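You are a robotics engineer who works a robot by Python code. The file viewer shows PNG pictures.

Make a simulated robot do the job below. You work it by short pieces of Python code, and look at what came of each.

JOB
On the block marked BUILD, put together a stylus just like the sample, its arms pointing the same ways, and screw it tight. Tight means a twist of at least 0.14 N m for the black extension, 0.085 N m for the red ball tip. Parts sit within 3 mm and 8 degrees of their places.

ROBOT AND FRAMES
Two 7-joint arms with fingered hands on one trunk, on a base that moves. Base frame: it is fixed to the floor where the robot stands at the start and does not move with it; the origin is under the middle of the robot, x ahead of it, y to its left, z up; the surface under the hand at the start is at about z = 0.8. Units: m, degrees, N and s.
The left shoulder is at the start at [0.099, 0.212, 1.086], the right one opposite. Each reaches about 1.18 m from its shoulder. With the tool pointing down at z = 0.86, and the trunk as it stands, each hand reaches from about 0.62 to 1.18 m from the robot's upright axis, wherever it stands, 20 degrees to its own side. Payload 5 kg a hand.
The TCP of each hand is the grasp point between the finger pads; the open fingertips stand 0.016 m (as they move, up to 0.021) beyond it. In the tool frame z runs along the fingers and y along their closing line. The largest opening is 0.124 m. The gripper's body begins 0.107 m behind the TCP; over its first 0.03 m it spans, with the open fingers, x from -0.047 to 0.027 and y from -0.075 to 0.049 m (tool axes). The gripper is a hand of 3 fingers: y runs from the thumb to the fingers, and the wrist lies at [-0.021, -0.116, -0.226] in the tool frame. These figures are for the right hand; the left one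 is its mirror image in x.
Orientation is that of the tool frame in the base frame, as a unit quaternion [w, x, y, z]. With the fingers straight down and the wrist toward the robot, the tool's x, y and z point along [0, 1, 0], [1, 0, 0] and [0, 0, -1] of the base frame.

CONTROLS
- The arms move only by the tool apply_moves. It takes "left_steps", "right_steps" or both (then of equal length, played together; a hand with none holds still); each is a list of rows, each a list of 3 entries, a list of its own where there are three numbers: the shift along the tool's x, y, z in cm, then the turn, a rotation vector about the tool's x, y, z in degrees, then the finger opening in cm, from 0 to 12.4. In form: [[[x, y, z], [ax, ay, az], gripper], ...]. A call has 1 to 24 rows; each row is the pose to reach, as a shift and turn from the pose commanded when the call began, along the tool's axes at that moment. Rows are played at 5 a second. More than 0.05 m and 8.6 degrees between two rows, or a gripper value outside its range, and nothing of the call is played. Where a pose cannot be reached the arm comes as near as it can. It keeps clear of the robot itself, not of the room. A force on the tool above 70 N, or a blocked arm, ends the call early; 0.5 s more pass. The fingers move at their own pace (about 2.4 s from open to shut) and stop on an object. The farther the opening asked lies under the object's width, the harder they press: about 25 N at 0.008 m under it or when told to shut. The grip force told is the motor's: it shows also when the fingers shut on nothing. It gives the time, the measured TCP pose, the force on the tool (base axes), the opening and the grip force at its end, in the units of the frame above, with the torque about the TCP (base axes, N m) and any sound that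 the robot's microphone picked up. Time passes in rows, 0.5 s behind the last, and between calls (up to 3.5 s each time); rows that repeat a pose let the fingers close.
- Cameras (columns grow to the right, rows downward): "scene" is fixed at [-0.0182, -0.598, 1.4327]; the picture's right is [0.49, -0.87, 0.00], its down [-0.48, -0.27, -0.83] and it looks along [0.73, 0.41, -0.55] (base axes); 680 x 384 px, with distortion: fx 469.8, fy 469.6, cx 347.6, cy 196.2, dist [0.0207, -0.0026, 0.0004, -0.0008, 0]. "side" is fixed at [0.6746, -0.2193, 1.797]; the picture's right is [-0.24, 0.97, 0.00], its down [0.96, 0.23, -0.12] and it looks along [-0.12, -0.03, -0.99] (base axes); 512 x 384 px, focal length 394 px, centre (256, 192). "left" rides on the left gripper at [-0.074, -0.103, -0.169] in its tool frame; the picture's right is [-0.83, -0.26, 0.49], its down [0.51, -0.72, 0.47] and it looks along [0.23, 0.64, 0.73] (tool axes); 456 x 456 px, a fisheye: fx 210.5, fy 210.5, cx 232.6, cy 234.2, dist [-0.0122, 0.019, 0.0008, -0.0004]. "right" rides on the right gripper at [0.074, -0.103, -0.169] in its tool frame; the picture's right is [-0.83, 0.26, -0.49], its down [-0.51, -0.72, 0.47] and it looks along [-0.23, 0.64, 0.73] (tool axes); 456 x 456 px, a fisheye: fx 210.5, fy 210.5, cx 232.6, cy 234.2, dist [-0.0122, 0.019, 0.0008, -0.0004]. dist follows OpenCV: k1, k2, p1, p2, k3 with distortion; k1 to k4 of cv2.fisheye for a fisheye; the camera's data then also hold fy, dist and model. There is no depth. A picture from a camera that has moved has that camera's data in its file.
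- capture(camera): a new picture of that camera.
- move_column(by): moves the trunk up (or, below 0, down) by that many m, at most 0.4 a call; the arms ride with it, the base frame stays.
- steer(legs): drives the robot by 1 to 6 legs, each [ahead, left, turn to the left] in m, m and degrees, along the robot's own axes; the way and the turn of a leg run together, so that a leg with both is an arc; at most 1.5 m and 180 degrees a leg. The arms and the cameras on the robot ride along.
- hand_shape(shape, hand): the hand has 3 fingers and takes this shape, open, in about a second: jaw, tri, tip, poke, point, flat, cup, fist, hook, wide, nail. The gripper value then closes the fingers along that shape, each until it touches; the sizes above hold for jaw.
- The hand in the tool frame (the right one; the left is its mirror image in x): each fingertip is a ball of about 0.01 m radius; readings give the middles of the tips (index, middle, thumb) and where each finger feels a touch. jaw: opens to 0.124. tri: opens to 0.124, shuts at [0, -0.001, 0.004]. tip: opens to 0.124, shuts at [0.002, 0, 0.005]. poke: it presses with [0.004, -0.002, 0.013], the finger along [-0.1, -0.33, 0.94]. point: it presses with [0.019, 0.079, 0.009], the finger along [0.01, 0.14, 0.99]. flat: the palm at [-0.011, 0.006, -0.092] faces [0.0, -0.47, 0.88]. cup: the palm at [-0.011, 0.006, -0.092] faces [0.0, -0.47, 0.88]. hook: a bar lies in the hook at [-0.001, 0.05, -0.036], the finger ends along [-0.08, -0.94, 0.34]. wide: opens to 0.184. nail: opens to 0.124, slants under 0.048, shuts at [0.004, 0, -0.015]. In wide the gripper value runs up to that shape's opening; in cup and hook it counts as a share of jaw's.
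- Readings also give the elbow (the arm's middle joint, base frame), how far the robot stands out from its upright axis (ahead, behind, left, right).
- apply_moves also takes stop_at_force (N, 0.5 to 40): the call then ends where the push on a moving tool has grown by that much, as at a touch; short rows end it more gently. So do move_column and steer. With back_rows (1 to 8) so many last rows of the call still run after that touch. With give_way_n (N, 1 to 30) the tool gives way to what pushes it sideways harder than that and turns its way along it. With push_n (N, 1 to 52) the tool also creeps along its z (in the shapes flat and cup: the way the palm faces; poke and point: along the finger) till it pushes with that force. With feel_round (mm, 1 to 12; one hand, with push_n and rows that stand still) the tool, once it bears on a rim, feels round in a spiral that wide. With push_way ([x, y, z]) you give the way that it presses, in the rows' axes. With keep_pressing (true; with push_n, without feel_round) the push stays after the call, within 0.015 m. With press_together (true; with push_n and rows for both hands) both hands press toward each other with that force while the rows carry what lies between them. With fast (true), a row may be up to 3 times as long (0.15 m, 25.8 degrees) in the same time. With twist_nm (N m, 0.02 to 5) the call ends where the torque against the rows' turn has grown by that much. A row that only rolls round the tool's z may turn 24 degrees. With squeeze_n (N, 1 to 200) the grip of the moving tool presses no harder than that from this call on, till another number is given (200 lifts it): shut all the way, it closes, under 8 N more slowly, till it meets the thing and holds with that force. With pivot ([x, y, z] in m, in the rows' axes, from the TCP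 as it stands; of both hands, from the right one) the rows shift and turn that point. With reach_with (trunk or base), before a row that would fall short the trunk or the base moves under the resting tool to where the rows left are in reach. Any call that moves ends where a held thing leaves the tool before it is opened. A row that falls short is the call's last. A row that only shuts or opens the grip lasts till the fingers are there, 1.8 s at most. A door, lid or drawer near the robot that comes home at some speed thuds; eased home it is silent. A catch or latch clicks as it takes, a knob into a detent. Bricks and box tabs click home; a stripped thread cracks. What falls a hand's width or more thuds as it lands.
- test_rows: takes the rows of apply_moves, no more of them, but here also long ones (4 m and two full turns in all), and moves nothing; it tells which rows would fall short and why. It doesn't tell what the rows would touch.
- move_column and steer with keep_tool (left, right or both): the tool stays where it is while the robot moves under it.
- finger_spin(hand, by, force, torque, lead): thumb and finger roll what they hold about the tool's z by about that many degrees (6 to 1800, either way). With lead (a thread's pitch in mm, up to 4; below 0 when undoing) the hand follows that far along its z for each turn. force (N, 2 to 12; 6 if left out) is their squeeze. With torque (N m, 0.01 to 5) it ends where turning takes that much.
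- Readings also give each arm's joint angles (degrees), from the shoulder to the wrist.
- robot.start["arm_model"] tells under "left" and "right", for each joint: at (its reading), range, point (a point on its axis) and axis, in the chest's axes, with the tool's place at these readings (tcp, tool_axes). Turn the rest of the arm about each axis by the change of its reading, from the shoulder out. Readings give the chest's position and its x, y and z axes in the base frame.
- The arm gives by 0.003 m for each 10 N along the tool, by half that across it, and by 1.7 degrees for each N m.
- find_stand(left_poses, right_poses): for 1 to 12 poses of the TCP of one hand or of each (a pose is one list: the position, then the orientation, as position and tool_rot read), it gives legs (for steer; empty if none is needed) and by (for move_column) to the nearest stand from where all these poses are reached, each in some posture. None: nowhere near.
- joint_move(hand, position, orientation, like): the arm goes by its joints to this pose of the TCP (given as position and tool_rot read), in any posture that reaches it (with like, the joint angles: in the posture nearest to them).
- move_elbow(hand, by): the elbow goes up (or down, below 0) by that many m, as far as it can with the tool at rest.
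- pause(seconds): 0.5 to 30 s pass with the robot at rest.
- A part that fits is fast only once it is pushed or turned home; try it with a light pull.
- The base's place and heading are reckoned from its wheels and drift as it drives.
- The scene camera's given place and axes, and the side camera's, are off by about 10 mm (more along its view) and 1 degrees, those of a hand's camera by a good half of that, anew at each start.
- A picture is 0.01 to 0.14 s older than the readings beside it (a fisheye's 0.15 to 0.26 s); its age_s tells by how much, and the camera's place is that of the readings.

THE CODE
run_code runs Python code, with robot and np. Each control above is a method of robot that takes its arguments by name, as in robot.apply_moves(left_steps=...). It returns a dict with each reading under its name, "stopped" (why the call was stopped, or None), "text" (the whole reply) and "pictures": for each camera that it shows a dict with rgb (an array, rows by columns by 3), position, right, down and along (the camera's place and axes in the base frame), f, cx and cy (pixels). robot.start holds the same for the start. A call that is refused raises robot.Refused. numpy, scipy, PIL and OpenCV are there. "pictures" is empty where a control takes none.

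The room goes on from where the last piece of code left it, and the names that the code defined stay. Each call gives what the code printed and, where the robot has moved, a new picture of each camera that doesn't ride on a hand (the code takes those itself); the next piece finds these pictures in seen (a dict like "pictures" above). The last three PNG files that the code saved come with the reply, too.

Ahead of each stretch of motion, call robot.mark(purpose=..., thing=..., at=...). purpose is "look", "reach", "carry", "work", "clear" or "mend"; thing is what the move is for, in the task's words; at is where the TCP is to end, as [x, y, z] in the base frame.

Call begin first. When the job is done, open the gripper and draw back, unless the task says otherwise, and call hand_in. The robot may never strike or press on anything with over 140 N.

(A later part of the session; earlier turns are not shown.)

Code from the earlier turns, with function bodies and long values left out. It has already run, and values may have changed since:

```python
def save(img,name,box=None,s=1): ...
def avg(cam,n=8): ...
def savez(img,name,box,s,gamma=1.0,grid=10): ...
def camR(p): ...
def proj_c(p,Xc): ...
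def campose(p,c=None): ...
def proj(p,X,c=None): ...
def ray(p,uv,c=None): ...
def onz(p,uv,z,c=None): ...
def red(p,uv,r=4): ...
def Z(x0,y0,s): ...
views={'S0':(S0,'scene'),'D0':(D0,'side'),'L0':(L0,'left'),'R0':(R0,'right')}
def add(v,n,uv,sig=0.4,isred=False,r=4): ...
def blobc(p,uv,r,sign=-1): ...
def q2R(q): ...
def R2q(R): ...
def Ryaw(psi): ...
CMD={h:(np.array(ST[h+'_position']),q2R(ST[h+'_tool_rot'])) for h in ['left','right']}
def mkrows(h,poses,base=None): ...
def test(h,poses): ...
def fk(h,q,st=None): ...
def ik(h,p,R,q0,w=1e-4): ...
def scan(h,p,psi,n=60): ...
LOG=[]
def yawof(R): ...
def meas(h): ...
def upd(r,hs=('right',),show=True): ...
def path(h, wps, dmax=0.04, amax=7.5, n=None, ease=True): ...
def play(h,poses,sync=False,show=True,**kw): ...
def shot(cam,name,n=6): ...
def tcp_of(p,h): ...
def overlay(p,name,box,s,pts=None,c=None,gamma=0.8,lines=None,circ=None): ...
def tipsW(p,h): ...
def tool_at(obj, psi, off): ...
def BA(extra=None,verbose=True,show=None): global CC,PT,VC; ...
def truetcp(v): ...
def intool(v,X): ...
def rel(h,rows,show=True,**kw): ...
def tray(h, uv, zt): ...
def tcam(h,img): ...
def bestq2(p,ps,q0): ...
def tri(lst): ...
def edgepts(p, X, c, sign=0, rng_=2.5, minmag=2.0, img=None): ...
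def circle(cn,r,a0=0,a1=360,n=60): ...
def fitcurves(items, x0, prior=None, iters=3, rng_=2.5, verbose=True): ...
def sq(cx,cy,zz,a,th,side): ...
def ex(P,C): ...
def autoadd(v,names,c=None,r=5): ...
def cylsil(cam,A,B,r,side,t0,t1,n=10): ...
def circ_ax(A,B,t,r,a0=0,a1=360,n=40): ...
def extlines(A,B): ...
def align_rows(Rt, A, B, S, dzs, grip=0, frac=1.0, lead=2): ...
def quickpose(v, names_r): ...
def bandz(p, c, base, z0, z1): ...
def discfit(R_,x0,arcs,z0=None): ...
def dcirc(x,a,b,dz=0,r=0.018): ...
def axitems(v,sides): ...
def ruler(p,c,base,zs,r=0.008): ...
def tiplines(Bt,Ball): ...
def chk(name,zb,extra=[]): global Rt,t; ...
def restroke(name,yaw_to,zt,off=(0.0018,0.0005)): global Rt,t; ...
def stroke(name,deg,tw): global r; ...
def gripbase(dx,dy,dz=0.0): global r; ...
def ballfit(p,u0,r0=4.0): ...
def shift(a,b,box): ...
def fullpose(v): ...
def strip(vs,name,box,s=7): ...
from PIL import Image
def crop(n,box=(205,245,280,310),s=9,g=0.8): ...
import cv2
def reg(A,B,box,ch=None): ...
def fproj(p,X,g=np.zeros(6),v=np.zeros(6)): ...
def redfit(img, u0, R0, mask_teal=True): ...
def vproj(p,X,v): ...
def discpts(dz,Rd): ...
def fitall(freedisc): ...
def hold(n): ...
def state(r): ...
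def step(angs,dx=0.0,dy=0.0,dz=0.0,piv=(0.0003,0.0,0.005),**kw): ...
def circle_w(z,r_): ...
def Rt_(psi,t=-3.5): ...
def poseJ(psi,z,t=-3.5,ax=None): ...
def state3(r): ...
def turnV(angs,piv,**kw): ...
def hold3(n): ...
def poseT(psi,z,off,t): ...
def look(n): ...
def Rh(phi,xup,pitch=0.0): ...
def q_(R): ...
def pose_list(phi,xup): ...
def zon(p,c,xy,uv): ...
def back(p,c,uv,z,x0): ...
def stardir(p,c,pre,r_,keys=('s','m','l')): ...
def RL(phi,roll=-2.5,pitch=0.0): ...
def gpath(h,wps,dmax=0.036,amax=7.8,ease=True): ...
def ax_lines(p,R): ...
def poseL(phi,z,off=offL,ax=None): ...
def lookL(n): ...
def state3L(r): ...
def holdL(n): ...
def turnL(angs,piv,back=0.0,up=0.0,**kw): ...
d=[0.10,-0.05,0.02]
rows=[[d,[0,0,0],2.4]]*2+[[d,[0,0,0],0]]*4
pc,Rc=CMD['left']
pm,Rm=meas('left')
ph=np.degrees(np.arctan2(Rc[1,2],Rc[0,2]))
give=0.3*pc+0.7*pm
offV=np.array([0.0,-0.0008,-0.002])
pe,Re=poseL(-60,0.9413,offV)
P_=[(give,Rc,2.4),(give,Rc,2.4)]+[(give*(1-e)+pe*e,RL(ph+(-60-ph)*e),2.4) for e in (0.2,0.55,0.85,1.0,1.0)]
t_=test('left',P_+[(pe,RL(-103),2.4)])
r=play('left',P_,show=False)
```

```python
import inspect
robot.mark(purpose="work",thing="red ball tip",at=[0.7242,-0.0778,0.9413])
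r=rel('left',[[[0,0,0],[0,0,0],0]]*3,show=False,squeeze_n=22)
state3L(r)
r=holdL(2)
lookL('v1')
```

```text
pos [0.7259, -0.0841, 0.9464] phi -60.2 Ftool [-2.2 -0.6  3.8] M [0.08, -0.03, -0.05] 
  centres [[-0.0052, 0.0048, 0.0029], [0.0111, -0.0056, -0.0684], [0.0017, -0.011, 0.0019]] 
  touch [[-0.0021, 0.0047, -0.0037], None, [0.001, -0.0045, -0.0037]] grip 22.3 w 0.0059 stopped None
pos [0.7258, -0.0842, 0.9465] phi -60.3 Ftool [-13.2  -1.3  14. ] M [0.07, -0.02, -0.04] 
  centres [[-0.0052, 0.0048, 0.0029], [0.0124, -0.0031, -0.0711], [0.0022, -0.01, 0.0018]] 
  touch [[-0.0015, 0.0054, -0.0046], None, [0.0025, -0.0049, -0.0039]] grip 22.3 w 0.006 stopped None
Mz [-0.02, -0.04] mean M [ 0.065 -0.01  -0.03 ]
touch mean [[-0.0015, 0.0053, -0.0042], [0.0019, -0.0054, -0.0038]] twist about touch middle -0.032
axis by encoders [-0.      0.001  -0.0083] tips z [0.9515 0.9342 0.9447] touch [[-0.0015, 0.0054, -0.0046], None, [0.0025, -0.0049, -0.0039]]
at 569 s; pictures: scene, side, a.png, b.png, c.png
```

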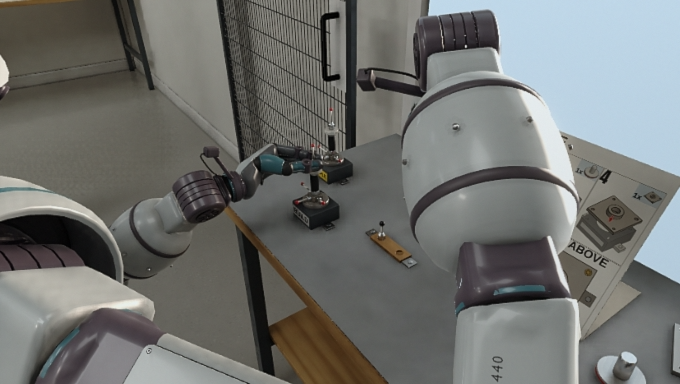

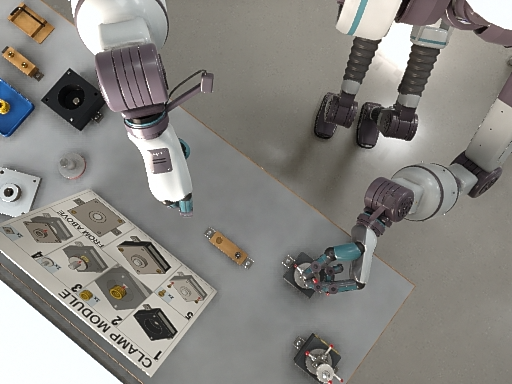

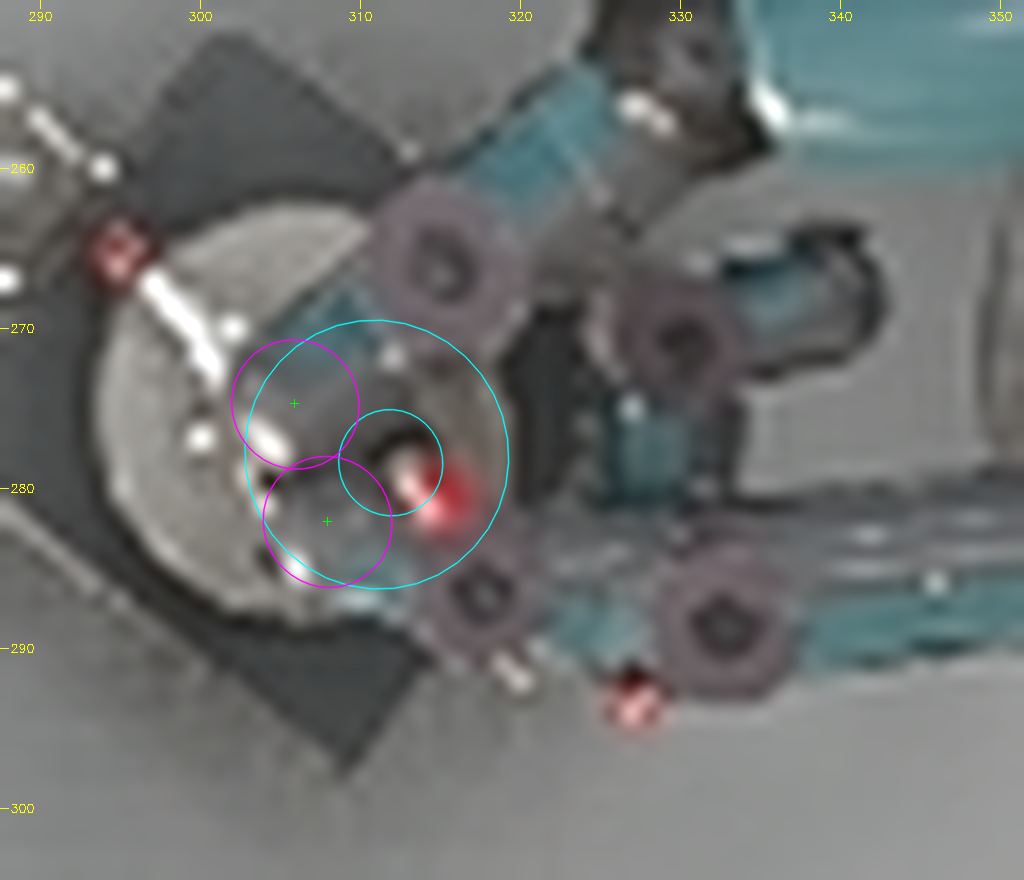

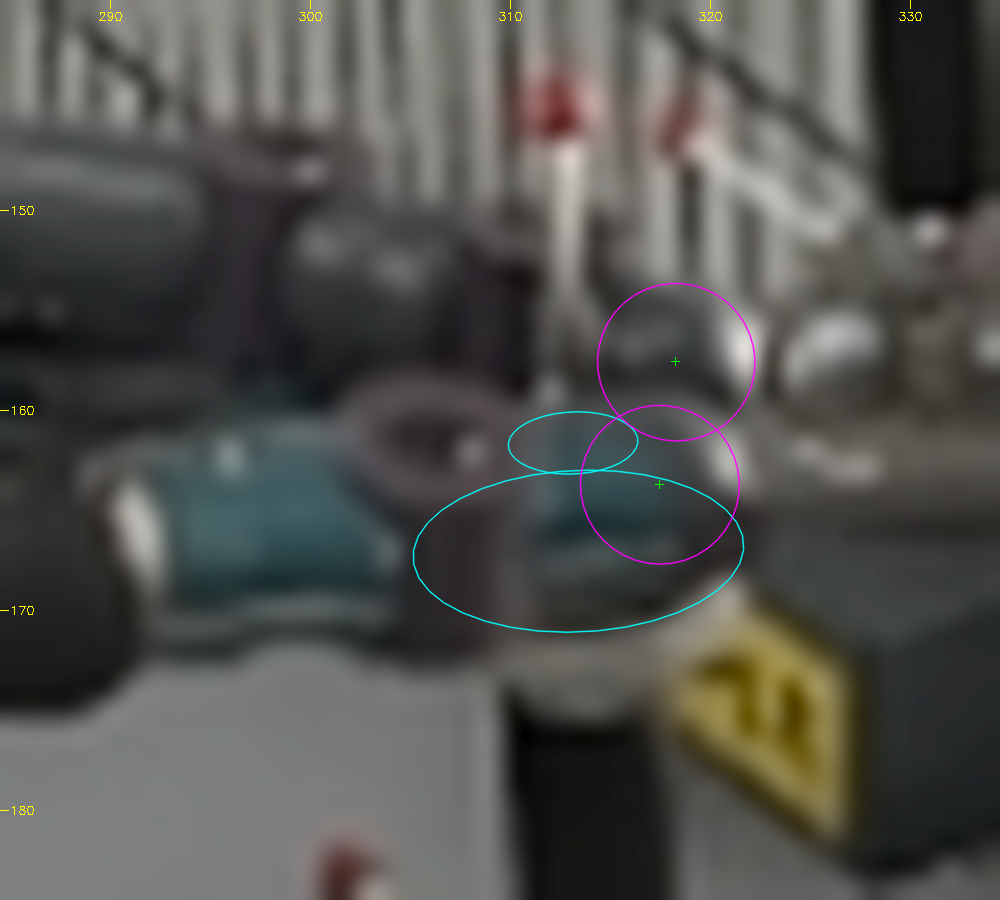

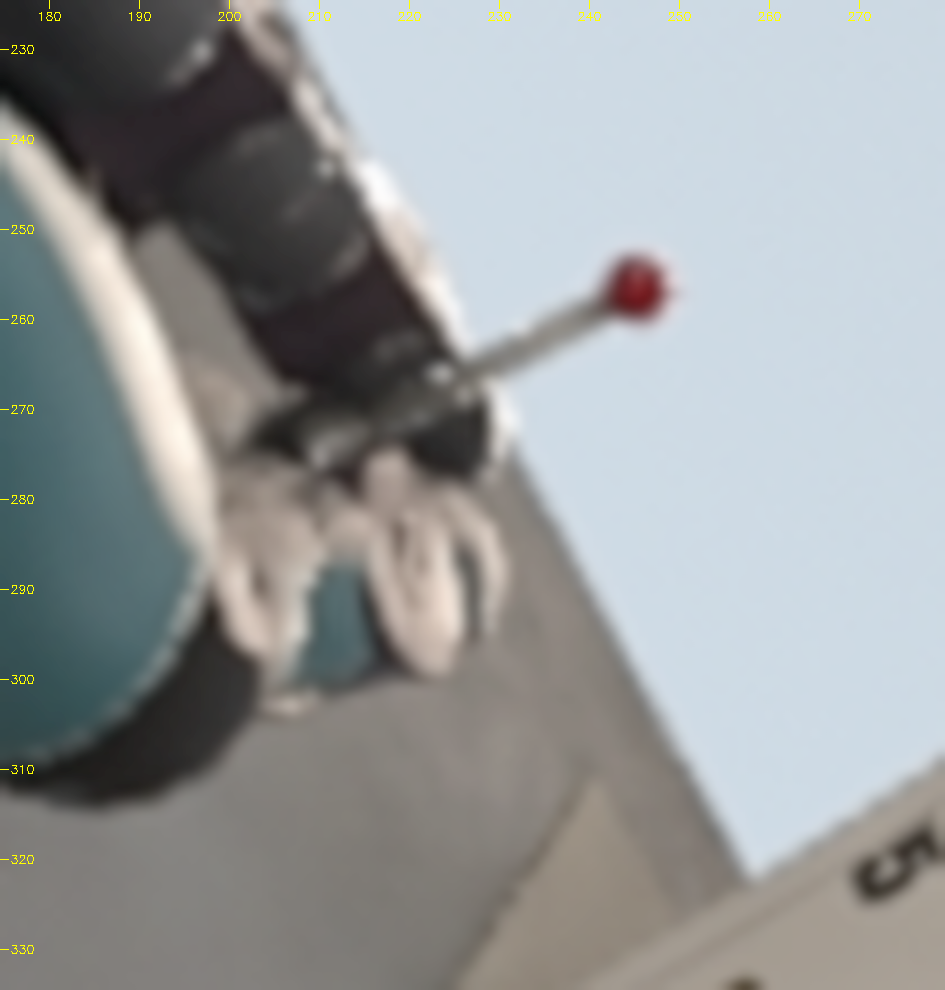

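```python
for e in LOG:
    if e['clock']<380: continue
    for h in ('right','left'):
        tc=e.get(h+'_touch')
        if tc and any(tc):
            R=q2R(e[h+'_tool_rot']); F=R.T@np.array(e.get(h+'_mean force') or e[h+'_ft_force'])
            ang=yawof(R) if R[2,2]<-0.7 else np.degrees(np.arctan2(R[1,2],R[0,2]))
            ft=np.array(e[h+'_fingertips'])*1000
            print('%.0f'%e['clock'],h[0],e[h+'_shape'],np.round(np.array(e[h+'_position'])*1000-[722.5,-76.5,0],1),'a%.0f'%ang,'F',np.round(F,1),'Mz',e[h+'_moment'][2],'g',e[h+'_finger_force'],'w',e[h+'_gripper_width'],'\n     c',ft[0],ft[2],'t',[None if t_ is None else np.round(np.array(t_)*1000,1).tolist() for t_ in tc],e['stopped'])
```

```text
tip [  2.9  -0.3 948.2] a68 F [-5.4  1.6  1.7] Mz 0.06 g 14.1 w 0.0078 
     c [ 3.4 12.2  5. ] [ -4.6 -14.3   3.4] t [[2.5, 5.5, 4.0], None, [-1.7, -7.3, 3.1]] None
447 r tip [  2.9  -0.8 948.4] a68 F [-6.1  1.1  1. ] Mz 0.09 g 14.6 w 0.0077 
     c [ 3.4 12.2  5. ] [ -3.2 -14.    3. ] t [[2.5, 6.2, 4.2], None, [0.0, -6.8, 3.6]] None
448 r tip [  2.6  -4.1 949.5] a48 F [-10.4   1.3   1. ] Mz 0.06 g 18.3 w 0.0064 
     c [ 2.8 12.7  4.3] [ -1.1 -13.1   2.9] t [[3.4, 6.7, 3.8], None, [2.0, -5.6, 3.3]] None
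451 r tip [  2.7  -4.1 949.5] a48 F [-10.8   1.8  -0.1] Mz 0.04 g 18.0 w 0.0064 
     c [ 2.8 12.7  4.3] [ -1.1 -13.1   2.9] t [[4.3, 6.9, 4.2], None, [2.1, -6.2, 3.1]] None
458 r tip [ -0.1   0.  949.6] a138 F [ 0.8 -0.3 -0.2] Mz 0.01 g 9.1 w 0.0056 
     c [ 2.5 12.7  6.3] [ -0.1 -16.    4. ] t [[1.4, 8.1, 7.3], None, [-0.4, -7.7, 4.3]] None
460 r tip [  0.    0.2 949.3] a112 F [ 0.8 -1.1 -0.1] Mz 0.09 g 20.3 w 0.0065 
     c [ 2.8 12.2  5.4] [ -2.1 -15.2   4.2] t [[0.2, 5.9, 3.8], None, [0.0, -8.2, 4.9]] None
461 r tip [ -0.2  -0.1 947.9] a100 F [ 2.3 -2.4 -0.1] Mz 0.05 g 20.1 w 0.008 
     c [ 5.1 10.7  5. ] [  0.6 -14.8   2.8] t [[3.3, 6.4, 5.9], None, [1.2, -6.7, 2.3]] None
464 r tip [ -0.2  -0.1 948. ] a100 F [ 1.6 -3.   0.1] Mz 0.05 g 20.3 w 0.0065 
     c [ 5.1 10.7  5. ] [  2.  -14.8   3.5] t [[2.9, 6.5, 3.9], None, [1.5, -6.8, 2.8]] None
465 r tip [ -2.2   4.7 950.5] a77 F [13.9  4.7 -2.7] Mz -0.02 g 0.0 w 0.0044 
     c [5.  7.1 4.1] [10.1  0.  -1.1] t [[0.9, 0.2, 5.5], None, [4.3, -4.0, 6.1]] None
468 r tip [ -0.5   3.7 951.8] a77 F [10.3  5.1 -2.4] Mz 0.0 g 19.8 w 0.0006 
     c [3.4 8.3 5.2] [12.2  2.  -0.1] t [None, None, [0.8, -5.6, -26.4]] None
476 r jaw [ -1.1  -4.5 949.6] a128 F [ 1.6 -1.2  0. ] Mz -0.01 g 14.0 w 0.0034 
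     c [9.5 4.8 3. ] [  1.1 -12.2   3.2] t [[1.3, 3.6, 3.6], [-9.0, 6.7, 3.7], [-2.3, -4.9, 3.9]] None
478 r jaw [ -4.2  -4.3 952. ] a94 F [ 2.3 -7.4 -4.2] Mz 0.03 g 17.2 w 0.0023 
     c [ 8.1 -0.7  0.8] [ 1.  -9.5  2.1] t [[2.4, 0.4, 10.0], [-10.6, 6.8, 7.2], [-2.1, -3.9, 5.1]] None
480 r jaw [ -5.1  -2.1 953.9] a94 F [ 3.5 -5.9 -4.5] Mz 0.0 g 5.3 w 0.0029 
     c [ 8.1 -0.7  0.8] [ -0.1 -13.4   3.3] t [[2.6, -1.0, 6.9], [-10.0, 5.0, 7.8], None] None
482 r jaw [ -4.3  -6.  953.6] a94 F [ 3.7 -1.9 -0.7] Mz -0.01 g 0.2 w 0.0084 
     c [7.6 1.8 0.5] [  0.  -14.7   2.8] t [[0.9, 3.4, 10.2], [-10.7, 8.6, 7.9], None] None
488 r tip [  1.   -1.2 951.1] a138 F [ 0.3 -0.5 -0.8] Mz -0.01 g 14.3 w 0.0217 
     c [ 2.9 13.2  3. ] [  0.7 -14.9   2.1] t [[1.0, 7.3, 6.0], None, [0.0, -7.4, 5.0]] None
490 r tip [ -0.3   0.2 953.7] a138 F [-0.2 -0.9 -0.5] Mz 0.03 g 5.3 w 0.0167 
     c [ 2.2 13.8  3.8] [  0.4 -15.4   3.5] t [[2.2, 6.9, 8.3], None, [0.7, -7.1, 7.3]] stopped in row 6 (right hand): the held thing left the tool; the commanded pose is now the measured one
494 r tip [  2.4   0.9 948.1] a138 F [-0.7 -1.1 -0.1] Mz -0.03 g 20.1 w 0.009 
     c [ 3.6 12.9  5. ] [ -0.2 -13.5   2.8] t [[3.1, 7.1, 4.6], None, [1.1, -10.1, 6.2]] None
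496 r tip [  2.4   1.  948.1] a138 F [-1.1 -1.3  0. ] Mz -0.04 g 20.2 w 0.009 
     c [ 3.6 12.9  5. ] [ -0.2 -13.5   2.8] t [[2.9, 7.5, 4.6], None, [0.8, -9.9, 5.3]] None
498 r tip [  4.   -0.9 948.2] a95 F [-6.6  1.  -0.5] Mz 0.16 g 19.9 w 0.0062 
     c [ 2.1 12.3  6.2] [ -4.9 -14.    3.3] t [[2.9, 5.8, 4.7], None, [-1.3, -16.2, 14.0]] stopped in row 6 (right hand): the torque grew by the amount asked; the commanded pose is now the measured one
501 r tip [  8.4  -0.3 947.8] a95 F [-14.3   0.   -0. ] Mz 0.13 g 20.7 w 0.007 
     c [ 2.9 12.6  4.4] [ -1.9 -12.4   3.1] t [[6.1, 6.8, 3.7], None, [2.2, -16.7, 14.9]] None
507 r tip [  1.5  -4.6 947.1] a138 F [ 1.7 -3.2 -0.2] Mz -0.05 g 19.0 w 0.0015 
     c [  8. -11.  -2.] [ -4.8 -10.7   2.4] t [[0.8, 4.1, -17.9], None, [-0.5, -5.9, 0.0]] None
508 r tip [  0.5  -4.3 946.8] a138 F [  6.5 -10.2  -0.1] Mz -0.01 g 18.8 w 0.0 
     c [  6.7 -10.3  -0.6] [ -5.  -10.4   2.3] t [[1.1, 4.2, -30.5], [-5.1, 4.1, -40.1], [-2.2, -5.8, 0.4]] None
510 r tip [ -1.8  -3.7 955.5] a138 F [0.2 0.7 1. ] Mz -0.03 g 0.0 w 0.0332 
     c [ 0.6 27.5  4.8] [  0.1 -26.4   3.5] t [None, [-6.4, 2.1, -30.7], None] None
524 l tip [ -2.2   2.7 940.3] a-62 F [-0.7  0.8  1.2] Mz -0.01 g 0.1 w 0.0197 
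     c [-2.4 19.3  5.1] [ -0.6 -19.8   3.4] t [None, None, [8.7, -19.6, 2.6]] stopped in row 12 (left hand): the force on the tool changed by as much as was asked; the commanded pose now lies on the row's line, as far along as the tool got
526 l tip [  0.1   3.  939.9] a-62 F [-0.3  1.   0.8] Mz 0.02 g 3.8 w 0.0098 
     c [-3.7 13.   5.1] [ -0.6 -17.1   3.9] t [[-3.2, 6.1, 4.3], None, [1.7, -9.5, 2.7]] None
527 l tip [  0.1   3.  939.9] a-62 F [-0.3  0.7  1. ] Mz 0.01 g 4.5 w 0.0097 
     c [-3.7 13.   5.1] [ -0.6 -17.1   3.9] t [[-2.8, 5.9, 3.6], None, [0.8, -8.5, 2.4]] None
529 l tip [  0.2   3.1 940.7] a-74 F [-0.2  2.1  0.6] Mz 0.0 g 24.0 w 0.0079 
     c [-2.4 11.2  4.9] [ -0.6 -14.9   3.1] t [[-3.8, 5.3, 4.5], None, [0.3, -7.8, 5.3]] stopped in row 7 (left hand): the torque grew by the amount asked; the commanded pose is now the measured one
531 l tip [  0.2   3.  940.7] a-73 F [-0.2  2.4 -0.2] Mz -0.04 g 24.1 w 0.0079 
     c [-2.5 12.3  5. ] [ -0.6 -14.9   3.1] t [[-2.9, 5.0, 3.8], None, [0.1, -8.7, 4.4]] None
534 l tip [  1.5  -0.3 940.8] a-89 F [-2.   3.6  4.3] Mz 0.06 g 24.6 w 0.0082 
     c [-3.1 11.2  5.3] [ -0.8 -14.6   2.4] t [[-2.7, 5.8, 2.7], None, [-0.6, -8.1, 1.8]] None
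537 l tip [  1.5  -0.3 940.7] a-89 F [-0.5  2.4  3.7] Mz 0.05 g 23.9 w 0.0082 
     c [-3.1 11.2  5.3] [ -0.8 -14.6   2.4] t [[-2.5, 6.6, 2.8], None, [-0.8, -7.6, 2.0]] None
539 l tip [  0.9  -0.8 940.4] a-92 F [1.3 1.3 3.3] Mz -0.01 g 24.4 w 0.0083 
     c [-3.1 11.2  5.3] [ -0.7 -13.8   2.9] t [[-3.5, 6.2, 2.1], None, [-1.9, -6.6, 0.5]] stopped in row 6 (left hand): the torque grew by the amount asked; the commanded pose is now the measured one
541 l tip [  0.8  -1.  940.5] a-92 F [0.  2.7 2.4] Mz 0.04 g 23.9 w 0.0083 
     c [-3.1 11.2  5.3] [ -0.7 -13.8   2.9] t [[-2.2, 6.0, 3.4], None, [-1.7, -7.4, 0.9]] None
544 l tip [ -0.1  -2.9 940.9] a-101 F [-0.1  2.   5.9] Mz 0.02 g 23.6 w 0.007 
     c [-3.1 11.2  5.3] [ -0.8 -13.4   2.7] t [[-2.7, 5.6, 1.0], None, [-1.0, -6.9, -1.7]] None
545 l tip [ -0.1  -2.9 940.9] a-101 F [-0.2  1.   7.2] Mz 0.04 g 23.9 w 0.007 
     c [-3.1 11.2  5.3] [ -0.8 -13.4   2.7] t [[-2.8, 5.6, 0.7], None, [-1.2, -6.5, -1.4]] None
547 l tip [ -0.5  -2.4 941.1] a-108 F [ 0.2  4.9 14.2] Mz 0.03 g 23.9 w 0.0068 
     c [-3.1 11.2  5.3] [ -0.8 -13.1   3. ] t [[-3.0, 6.1, 0.3], None, [-0.2, -7.7, 0.0]] None
550 l tip [ -0.5  -2.4 941. ] a-108 F [-0.2  4.9 13.9] Mz 0.03 g 24.1 w 0.0068 
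     c [-3.1 11.2  5.3] [ -0.8 -13.1   3. ] t [[-2.9, 6.9, -0.5], None, [0.5, -6.9, 0.1]] None
557 l tip [ -1.3   2.8 941.3] a-64 F [-0.3 -0.3  0.3] Mz -0.04 g 4.6 w 0.0109 
     c [-2.9 12.9  5.4] [ -0.1 -17.    3.4] t [[-4.1, 6.4, 2.5], None, [1.7, -8.8, 2.6]] None
558 l tip [ -1.3   2.9 941.2] a-64 F [-0.5 -1.1  0.6] Mz -0.02 g 4.1 w 0.0109 
     c [-2.9 12.9  5.4] [ -0.1 -17.    3.4] t [[-1.7, 6.1, 4.0], None, [2.0, -8.7, 2.1]] None
560 l tip [ -0.6   2.5 940.1] a-64 F [-0.3 -0.3  2.7] Mz 0.04 g 8.8 w 0.0094 
     c [-2.9 12.9  5.4] [ -0.8 -16.4   3.2] t [[-1.9, 6.4, 5.2], None, [-0.1, -9.0, 4.0]] None
562 l tip [ -2.3   9.  948.2] a-69 F [-12.4   1.   -9.7] Mz -0.02 g 0.1 w 0.0055 
     c [-4.3  4.8  2.8] [-6.1 -8.4  1.4] t [[0.6, 1.9, 8.6], None, [-1.4, -3.9, 8.2]] None
564 l tip [ -2.3   9.3 946.5] a-69 F [-9.5 -1.1 -7.2] Mz -0.04 g 5.1 w 0.0051 
     c [-4.   9.4  4.4] [ -4.9 -12.4   2.6] t [[0.9, 4.7, 6.8], None, [-0.6, -7.1, 7.0]] None
568 l tip [  3.4  -7.6 946.4] a-60 F [-2.2 -0.6  3.8] Mz -0.05 g 22.3 w 0.0059 
     c [-5.2  4.8  2.9] [  1.7 -11.    1.9] t [[-2.1, 4.7, -3.7], None, [1.0, -4.5, -3.7]] None
569 l tip [  3.3  -7.7 946.5] a-60 F [-13.2  -1.3  14. ] Mz -0.04 g 22.3 w 0.006 
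     c [-5.2  4.8  2.9] [  2.2 -10.    1.8] t [[-1.5, 5.4, -4.6], None, [2.5, -4.9, -3.9]] None
at 569 s; pictures: none, as the robot has not moved
```

```python
def pl(t0,t1):
  for e in LOG:
    if not (t0<=e['clock']<t1): continue
    for h in ('right','left'):
        tc=e.get(h+'_touch')
        if tc and any(tc) or 'roll' in e['text'][:400]:
            if h=='left' and not(tc and any(tc)): continue
            R=q2R(e[h+'_tool_rot']); F=R.T@np.array(e.get(h+'_mean force') or e[h+'_ft_force'])
            ang=yawof(R) if R[2,2]<-0.7 else np.degrees(np.arctan2(R[1,2],R[0,2]))
            ft=np.array(e[h+'_fingertips'])*1000
            print('%.0f'%e['clock'],h[0],e[h+'_shape'],np.round(np.array(e[h+'_position'])*1000-[722.5,-76.5,0],1),'a%.0f'%ang,'F',np.round(F,1),'Mz',e[h+'_moment'][2],'g',e[h+'_finger_force'],'w',e[h+'_gripper_width'],'\n     c',ft[0],ft[2],'t',None if not tc else [None if t_ is None else np.round(np.array(t_)*1000,1).tolist() for t_ in tc],e['stopped'])
            ex=[l for l in e['text'].split('\n') if 'roll' in l or 'stroke' in l]
            if ex: print('     >>',ex)
pl(250,449)
print(list(views.keys()))
```

```text
288 r tip [  0.9  -0.6 945.9] a50 F [-0.3  1.3  0. ] Mz 0.0 g 16.0 w 0.0128 
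     c [ 2.8 15.   4.4] [  0.  -16.    3.4] t [[-1.0, 15.8, 15.1], None, [-0.2, -12.6, 6.7]] None
290 r tip [  0.7  -0.3 949.4] a50 F [ 0.4 -0.9 -1. ] Mz -0.02 g 7.3 w 0.0068 
     c [ 3.  13.3  4.9] [ -0.2 -16.    3.7] t [[2.8, 9.1, 8.4], None, [-0.6, -7.8, 4.2]] None
292 r tip [  0.7  -0.8 949.4] a50 F [ 2.4 -0.1  0.1] Mz -0.02 g 8.2 w 0.0074 
     c [ 3.  13.3  4.9] [  0.9 -14.5   4.7] t [[3.2, 7.5, 7.8], None, [0.3, -6.5, 3.8]] None
298 r tip [ -1.    0.  948.5] a5 F [4.9 0.6 1.8] Mz 0.04 g 15.2 w 0.0063 
     c [ 3.1 11.9  5. ] [  3.1 -14.5   4.1] t [[1.0, 7.5, 5.6], None, [0.3, -6.1, 2.7]] None
305 r tip [  2.2  -0.6 947.4] a95 F [-1.1 -1.3  0. ] Mz -0.03 g 16.0 w 0.0107 
     c [ 3.4 13.9  6. ] [ -0.4 -15.3   2.5] t [[2.7, 6.5, 4.6], None, [0.9, -6.9, 2.4]] None
312 r tip [ -0.4  -0.8 948.5] a9 F [ 2.5 -2.  -0.4] Mz 0.03 g 15.5 w 0.01 
     c [ 4.6 12.9  3.6] [  4.1 -13.7   4. ] t [[2.4, 7.2, 4.7], None, [1.7, -6.7, 3.2]] None
319 r tip [  1.5   0.4 948.9] a130 F [0.  0.3 0.1] Mz 0.0 g 15.8 w 0.0109 
     c [ 2.6 14.3  5.4] [ -0.6 -15.1   2.3] t [[2.6, 7.4, 4.7], None, [1.7, -6.9, 3.3]] None
325 r tip [ -0.6   0.  947.7] a8 F [ 9.9  1.2 -0.8] Mz 0.04 g 15.9 w 0.0102 
     c [ 4.7 12.   5.8] [  4.1 -12.8   2.6] t [[2.1, 7.4, 4.6], None, [1.2, -6.4, 2.2]] None
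332 r tip [  1.3   0.4 948.1] a125 F [ 0.3 -0.7  0.1] Mz 0.04 g 16.1 w 0.0145 
     c [ 2.6 13.6  4.1] [ -0.2 -15.3   2.1] t [[2.3, 6.8, 3.9], None, [1.2, -6.2, 3.2]] None
337 r tip [ -0.7   2.3 947.7] a9 F [13.4  0.1 -0.1] Mz 0.03 g 16.0 w 0.0108 
     c [ 2.3 10.8  4. ] [  3.1 -12.1   2.4] t [[-0.9, 5.7, 2.7], None, [-1.5, -5.3, 3.1]] None
369 r tip [  1.   0. 949.] a100 F [ 0.2 -0.5  0. ] Mz -0.03 g 25.2 w 0.0086 
     c [ 3.5 13.3  4.9] [ -0.6 -15.1   3.1] t [[3.2, 6.8, 6.0], None, [-0.5, -6.6, 2.8]] None
371 r tip [  1.9  -1.5 948.9] a65 F [-2.8 -0.1  0.1] Mz 0.03 g 24.9 w 0.0089 
     c [ 4.4 11.8  4.6] [ -2.  -13.    3.1] t [[2.7, 6.9, 4.7], None, [-0.2, -7.1, 3.2]] None
429 r tip [  1.9   1.7 948.5] a135 F [-2.6  0.5  0.1] Mz -0.04 g 24.9 w 0.009 
     c [ 4.2 12.1  5.1] [ -1.  -15.6   3.4] t [[5.8, 6.2, 6.0], None, [1.8, -8.2, 3.1]] None
434 r tip [  7.4  -0.2 954.4] a51 F [-11.5   9.9  -4.8] Mz 0.02 g 24.7 w 0.0044 
     c [3.7 7.1 4.2] [-4.8  2.4 -3. ] t [[2.1, 2.8, 5.8], None, [3.1, -7.3, -29.2]] None
441 r tip [  1.2   0.3 948.3] a138 F [-0.2 -1.5 -0.5] Mz -0.03 g 13.9 w 0.0087 
     c [ 3.3 13.7  5.2] [ -0.2 -15.6   3.5] t [[1.9, 5.5, 4.8], None, [1.2, -7.4, 3.5]] None
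443 r tip [  2.9  -0.3 948.2] a68 F [-5.4  1.6  1.7] Mz 0.06 g 14.1 w 0.0078 
     c [ 3.4 12.2  5. ] [ -4.6 -14.3   3.4] t [[2.5, 5.5, 4.0], None, [-1.7, -7.3, 3.1]] None
447 r tip [  2.9  -0.8 948.4] a68 F [-6.1  1.1  1. ] Mz 0.09 g 14.6 w 0.0077 
     c [ 3.4 12.2  5. ] [ -3.2 -14.    3. ] t [[2.5, 6.2, 4.2], None, [0.0, -6.8, 3.6]] None
448 r tip [  2.6  -4.1 949.5] a48 F [-10.4   1.3   1. ] Mz 0.06 g 18.3 w 0.0064 
     c [ 2.8 12.7  4.3] [ -1.1 -13.1   2.9] t [[3.4, 6.7, 3.8], None, [2.0, -5.6, 3.3]] None
['S0', 'D0', 'L0', 'R0', 'R1', 'R2', 'R3', 'R4', 'R5', 'R6', 'R7', 'R8', 'R9', 'S9', 'D9', 'R10', 'R11', 'R12', 'R13', 'L13', 'R14', 'R15', 'R16', 'R17', 'S17', 'R18', 'R19', 'R20', 'R21', 'S21', 'D21', 'L21', 'R22', 'R23', 'R24', 'R25', 'R26', 'R27', 'S27', 'R28', 'R29', 'R30', 'R31', 'S31', 'D31', 'R32', 'R33', 'R34', 'R35', 'R36', 'S36', 'R37', 'R38', 'R39', 'S39', 'R40', 'R41', 'R42', 'R43', 'R44', 'R45', 'R46', 'R47', 'R48', 'R49', 'R50', 'R51', 'R52', 'S52', 'S53', 'R53', 'R54', 't60', 't61', 't62', 't63', 't64', 't65', 't66', 't67', 't70', 't71', 't71b', 't72', 't73', 't74', 't75', 't76', 't77', 't78', 'S79', 'D79', 'L79', 'L80', 'S80', 'D80', 'L81', 'S81', 'D81', 'L82', 'S82', 'D82', 'L83', 'S83', 'D83', 'L85', 'S85', 'D85', 'L86', 'S86', 'D86', 'L86b', 'L87', 'S87', 'D87', 'Lv1', 'Sv1', 'Dv1']
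at 569 s; pictures: none, as the robot has not moved
```

```python
for e in LOG:
    ex=[l for l in e['text'].split('\n') if ('roll' in l or 'stroke' in l or 'spin' in l)]
    if ex: print(e['clock'],ex, e['right_position'])
pl(60,215)
```

```text
154.1 ['fingers rolled: 1225.0', 'strokes: 24'] [0.7255, -0.0889, 0.9079]
259.3 ['fingers rolled: 901.0', 'strokes: 20'] [0.7219, -0.0783, 0.9483]
283.1 ['fingers rolled: 118.0', 'strokes: 4'] [0.7231, -0.0771, 0.9476]
367.0 ['fingers rolled: 362.0', 'strokes: 11'] [0.7244, -0.0762, 0.9491]
398.6 ['fingers rolled: 103.0', 'strokes: 4'] [0.7242, -0.0778, 0.9455]
425.4 ['fingers rolled: 368.0', 'strokes: 11'] [0.725, -0.076, 0.9494]
61 r tip [ -1.5  -1.8 911.8] a30 F [-0.   0.7 -3.7] Mz -0.03 g 10.1 w 0.0166 
     c [ 3.5 17.   4.4] [  1.7 -17.    2.4] t [[1.2, 11.0, 5.1], None, [0.2, -9.6, 3.7]] None
66 r tip [ -3.    2.2 909.6] a22 F [12.5  3.5 -2.4] Mz 0.02 g 10.4 w 0.0166 
     c [ 4.  15.7  4.3] [  0.1 -16.1   3.3] t [[0.9, 9.3, 4.2], None, [-2.3, -8.5, 3.1]] None
161 r tri [  0.5  -2.1 906.5] a95 F [ 0.1  0.1 -0.3] Mz 0.02 g 10.4 w 0.0095 
     c [12.8 12.6  4.6] [  0.4 -17.    3.2] t [[6.9, 7.6, 4.9], [-7.1, 7.5, 4.9], [-0.1, -9.2, 4.3]] None
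163 r tri [ -0.9  -3.  905.7] a67 F [ 0.  -0.2  0.3] Mz 0.14 g 13.9 w 0.0091 
     c [12.4 10.6  3.1] [ -4.2 -15.9   3.5] t [[6.3, 8.0, 3.7], [-7.0, 7.9, 4.8], [-1.6, -8.8, 2.8]] stopped in row 9 (right hand): the torque grew by the amount asked; the commanded pose is now the measured one
174 r nail [-174.9 -465.5  796.2] a10 F [ 0.5 -0.6 -1.4] Mz -0.03 g 0.1 w 0.0466 
     c [  3.4  33.1 -15.6] [  2.3 -34.3 -17.1] t [[7.4, 29.5, -3.7], None, None] stopped in row 12 (right hand): the force on the tool changed by as much as was asked; the commanded pose now lies on the row's line, as far along as the tool got
177 r nail [-175.3 -465.8  795.7] a10 F [-0.3 -1.6 -3.4] Mz 0.01 g 5.0 w 0.0288 
     c [  5.2  23.8 -15.1] [  2.1 -26.5 -17. ] t [[3.6, 17.1, -11.5], None, [3.5, -18.0, -11.8]] None
178 r nail [-174.8 -465.1  808.8] a10 F [ 0.7 -0.2  0.5] Mz 0.02 g 4.9 w 0.028 
     c [  5.   23.  -14.2] [  2.1 -26.5 -17. ] t [[4.1, 16.2, -11.4], None, [4.3, -17.8, -8.3]] None
179 r nail [-174.9 -465.2  808.5] a10 F [-0.1 -0.1  0.3] Mz -0.02 g 4.7 w 0.028 
     c [  5.   23.  -14.2] [  2.1 -26.5 -17. ] t [[3.4, 16.1, -10.7], None, [3.7, -18.4, -7.7]] None
184 r nail [  3.5  -4.1 952.1] a30 F [ 0.2  0.8 -0.9] Mz -0.01 g 5.4 w 0.0279 
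     c [  5.   23.  -14.2] [  2.1 -26.5 -17. ] t [[3.1, 16.1, -11.2], None, [3.0, -18.1, -7.4]] None
186 r nail [  2.3  -2.1 936. ] a30 F [ 0.7 -0.4  0.2] Mz 0.03 g 5.4 w 0.0279 
     c [  5.   23.  -14.2] [  2.1 -26.5 -17. ] t [[3.1, 16.0, -9.5], None, [2.2, -17.8, -7.3]] stopped in row 7 (right hand): the force on the tool changed by as much as was asked; the commanded pose now lies on the row's line, as far along as the tool got
188 r nail [  3.1  -3.6 927.2] a30 F [-0.4  0.3  0.8] Mz 0.01 g 5.1 w 0.0279 
     c [  5.   23.  -14.2] [  2.1 -26.4 -16. ] t [[3.2, 16.0, -10.5], None, [1.4, -17.0, -7.9]] stopped in row 9 (right hand): the force on the tool changed by as much as was asked; the commanded pose now lies on the row's line, as far along as the tool got
190 r nail [  2.6  -2.9 922.1] a30 F [-0.5 -0.7 -0.9] Mz 0.0 g 5.1 w 0.0284 
     c [  5.   23.  -14.2] [  3.6 -26.1 -17.3] t [[3.3, 16.0, -10.0], None, [2.1, -18.5, -7.0]] None
202 r tip [ -32.2 -228.   821.1] a-24 F [ 0.7 -0.2 -2.3] Mz 0.02 g 0.2 w 0.0216 
     c [ 2.5 21.1  5.1] [ -0.4 -22.7   4.1] t [[1.0, 14.2, 12.2], None, [-0.6, -17.4, 12.1]] None
203 r tip [ -30.9 -229.4  822.9] a-24 F [-0.1  0.1 -1.1] Mz 0.04 g 7.8 w 0.016 
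     c [ 3.  15.2  3.7] [ -0.2 -15.1   3.8] t [[-1.1, 11.9, 9.0], None, [-3.2, -10.3, 8.6]] None
204 r tip [ -31.6 -229.8  838.2] a-24 F [-0.4  0.5  0.5] Mz 0.01 g 3.4 w 0.011 
     c [ 3.5 15.1  5.1] [ -0.2 -15.1   3.8] t [[1.0, 8.4, 5.0], None, [-0.2, -6.6, 4.6]] None
208 r tip [  3.   -1.7 970.6] a70 F [-0.4 -0.  -0.6] Mz 0.01 g 3.7 w 0.0106 
     c [ 3.5 15.1  5.1] [  0.  -14.1   3.9] t [[0.7, 8.1, 4.8], None, [0.3, -5.8, 5.5]] None
211 r tip [  1.   -1.9 953.8] a70 F [ 1.3  0.5 -0.1] Mz 0.01 g 3.4 w 0.01 
     c [ 3.5 15.1  5.1] [  0.  -14.1   3.9] t [[1.4, 7.4, 5.3], None, [0.0, -5.7, 5.1]] stopped in row 9 (right hand): the force on the tool changed by as much as was asked; the commanded pose now lies on the row's line, as far along as the tool got
214 r tip [ -1.4  -1.1 951.2] a18 F [-0.4  0.1 -2.1] Mz 0.02 g 4.0 w 0.0096 
     c [ 3.5 15.1  5.1] [  0.1 -15.3   3.4] t [[-0.2, 8.1, 5.8], None, [0.1, -6.3, 1.0]] None
at 569 s; pictures: none, as the robot has not moved
```

```python
for e in LOG:
    if 'fingers rolled' in e['text']:
        t_=e['text']
        print('-----',e['clock'],e['stopped'],{k:e[k] for k in e if not k.startswith(('left_','right_','chest','text','stands','robot','trunk'))})
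        print(t_[:300].replace('\n',' | '),' ... ',t_[-260:].replace('\n',' | '))
for n in views:
    p,cam=views[n]
    if cam in('right','left'): print(n,p['st'].get('clock'),end='; ')
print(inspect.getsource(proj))
```

```text
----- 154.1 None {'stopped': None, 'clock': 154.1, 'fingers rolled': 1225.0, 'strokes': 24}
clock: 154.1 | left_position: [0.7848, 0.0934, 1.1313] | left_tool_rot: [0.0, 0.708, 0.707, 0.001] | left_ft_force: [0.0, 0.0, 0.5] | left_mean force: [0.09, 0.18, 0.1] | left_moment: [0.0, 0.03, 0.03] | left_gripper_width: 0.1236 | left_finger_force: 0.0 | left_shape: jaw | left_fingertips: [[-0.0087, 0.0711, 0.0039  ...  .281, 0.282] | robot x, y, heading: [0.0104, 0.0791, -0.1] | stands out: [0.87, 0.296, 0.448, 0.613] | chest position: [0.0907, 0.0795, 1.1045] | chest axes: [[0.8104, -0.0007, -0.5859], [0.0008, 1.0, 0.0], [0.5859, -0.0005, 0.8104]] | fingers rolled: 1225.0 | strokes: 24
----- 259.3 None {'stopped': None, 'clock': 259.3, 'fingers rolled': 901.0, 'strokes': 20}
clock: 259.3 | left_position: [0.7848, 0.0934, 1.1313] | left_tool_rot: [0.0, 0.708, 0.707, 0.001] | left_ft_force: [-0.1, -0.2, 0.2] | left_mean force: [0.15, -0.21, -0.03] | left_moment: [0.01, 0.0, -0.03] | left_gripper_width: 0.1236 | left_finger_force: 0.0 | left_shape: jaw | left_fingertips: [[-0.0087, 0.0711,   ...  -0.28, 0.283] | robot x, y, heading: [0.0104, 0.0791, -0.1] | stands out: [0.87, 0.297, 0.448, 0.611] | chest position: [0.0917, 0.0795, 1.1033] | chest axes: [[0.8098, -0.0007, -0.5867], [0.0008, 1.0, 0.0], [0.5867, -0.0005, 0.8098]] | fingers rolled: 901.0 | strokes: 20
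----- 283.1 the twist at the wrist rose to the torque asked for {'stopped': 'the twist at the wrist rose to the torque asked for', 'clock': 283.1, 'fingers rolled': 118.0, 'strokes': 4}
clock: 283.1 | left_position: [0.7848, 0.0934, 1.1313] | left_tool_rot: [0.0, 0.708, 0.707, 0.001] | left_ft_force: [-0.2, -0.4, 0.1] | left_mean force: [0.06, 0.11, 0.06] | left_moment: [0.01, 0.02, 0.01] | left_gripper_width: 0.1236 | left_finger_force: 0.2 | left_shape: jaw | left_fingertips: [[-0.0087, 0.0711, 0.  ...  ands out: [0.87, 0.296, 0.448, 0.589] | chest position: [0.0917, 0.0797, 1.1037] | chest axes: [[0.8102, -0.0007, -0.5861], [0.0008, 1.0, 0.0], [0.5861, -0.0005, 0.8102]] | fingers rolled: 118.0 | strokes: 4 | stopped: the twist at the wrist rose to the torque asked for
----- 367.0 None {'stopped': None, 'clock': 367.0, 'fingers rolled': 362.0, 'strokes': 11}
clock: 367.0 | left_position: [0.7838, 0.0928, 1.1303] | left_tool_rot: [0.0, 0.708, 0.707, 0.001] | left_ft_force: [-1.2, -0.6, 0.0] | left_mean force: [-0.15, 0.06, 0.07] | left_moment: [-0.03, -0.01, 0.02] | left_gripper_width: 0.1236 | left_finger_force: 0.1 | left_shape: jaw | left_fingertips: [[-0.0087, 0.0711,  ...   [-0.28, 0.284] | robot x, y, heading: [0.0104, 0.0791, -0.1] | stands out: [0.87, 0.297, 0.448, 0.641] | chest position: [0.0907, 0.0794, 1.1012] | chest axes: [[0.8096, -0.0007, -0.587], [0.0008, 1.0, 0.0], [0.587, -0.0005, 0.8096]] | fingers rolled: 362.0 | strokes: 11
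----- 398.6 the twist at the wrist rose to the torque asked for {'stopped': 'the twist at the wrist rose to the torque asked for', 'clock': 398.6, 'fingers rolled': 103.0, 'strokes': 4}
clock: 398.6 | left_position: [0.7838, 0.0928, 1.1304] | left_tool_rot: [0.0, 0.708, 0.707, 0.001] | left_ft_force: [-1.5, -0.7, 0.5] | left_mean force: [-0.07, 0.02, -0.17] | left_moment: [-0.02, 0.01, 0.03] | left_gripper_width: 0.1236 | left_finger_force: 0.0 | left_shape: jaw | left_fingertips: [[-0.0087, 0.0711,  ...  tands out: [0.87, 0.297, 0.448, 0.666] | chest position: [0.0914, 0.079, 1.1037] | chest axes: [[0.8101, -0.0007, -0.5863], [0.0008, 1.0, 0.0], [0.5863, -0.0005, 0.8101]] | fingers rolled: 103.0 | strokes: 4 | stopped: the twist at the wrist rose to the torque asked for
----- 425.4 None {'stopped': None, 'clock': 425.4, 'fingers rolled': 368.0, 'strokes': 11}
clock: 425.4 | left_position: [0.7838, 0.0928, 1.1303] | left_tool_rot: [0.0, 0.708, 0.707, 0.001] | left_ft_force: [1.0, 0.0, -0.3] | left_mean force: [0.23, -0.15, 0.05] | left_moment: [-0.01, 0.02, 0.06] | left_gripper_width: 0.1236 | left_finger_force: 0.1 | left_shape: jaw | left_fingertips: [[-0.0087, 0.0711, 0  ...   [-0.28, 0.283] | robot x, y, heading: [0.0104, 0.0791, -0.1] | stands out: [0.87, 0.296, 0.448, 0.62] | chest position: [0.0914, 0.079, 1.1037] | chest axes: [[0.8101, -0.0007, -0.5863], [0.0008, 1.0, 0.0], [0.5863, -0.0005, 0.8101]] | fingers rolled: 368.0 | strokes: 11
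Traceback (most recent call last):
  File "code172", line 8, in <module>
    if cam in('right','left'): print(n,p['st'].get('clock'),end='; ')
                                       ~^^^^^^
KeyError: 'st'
at 569 s; pictures: none, as the robot has not moved
```

```python
def tile(names,box,s,cols,gamma=0.7,fn='a.png'):
    ims=[]
    for n in names:
        im=views[n][0]['rgb']; x0,y0,x1,y1=box
        im=cv2.resize(im[y0:y1,x0:x1],None,fx=s,fy=s,interpolation=cv2.INTER_LANCZOS4)
        im=np.ascontiguousarray((255*(im/255.)**gamma).astype(np.uint8)); cv2.putText(im,n,(4,16),cv2.FONT_HERSHEY_SIMPLEX,0.6,(255,255,0),2); ims.append(im)
    while len(ims)%cols: ims.append(np.zeros_like(ims[0]))
    Image.fromarray(np.vstack([np.hstack(ims[i:i+cols]) for i in range(0,len(ims),cols)])).save(fn)
tile(['L79','L80','L81','L82','L83','L85','L86','L86b','L87'],(190,235,260,305),6,3,fn='a.png')
tile(['t60','t61','t62','t63','t64','t65','t66','t67','t70','t71','t72','t73','t74','t75','t76','t77'],(210,240,280,310),5,4,fn='b.png')
tile(['R39','R40','R41','R42','R43','R44','R45','R46','R47','R48','R49','R50','R51','R52','R53','R54'],(200,230,300,330),3.5,4,fn='c.png')
```

```text
at 569 s; pictures: a.png, b.png, c.png
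```

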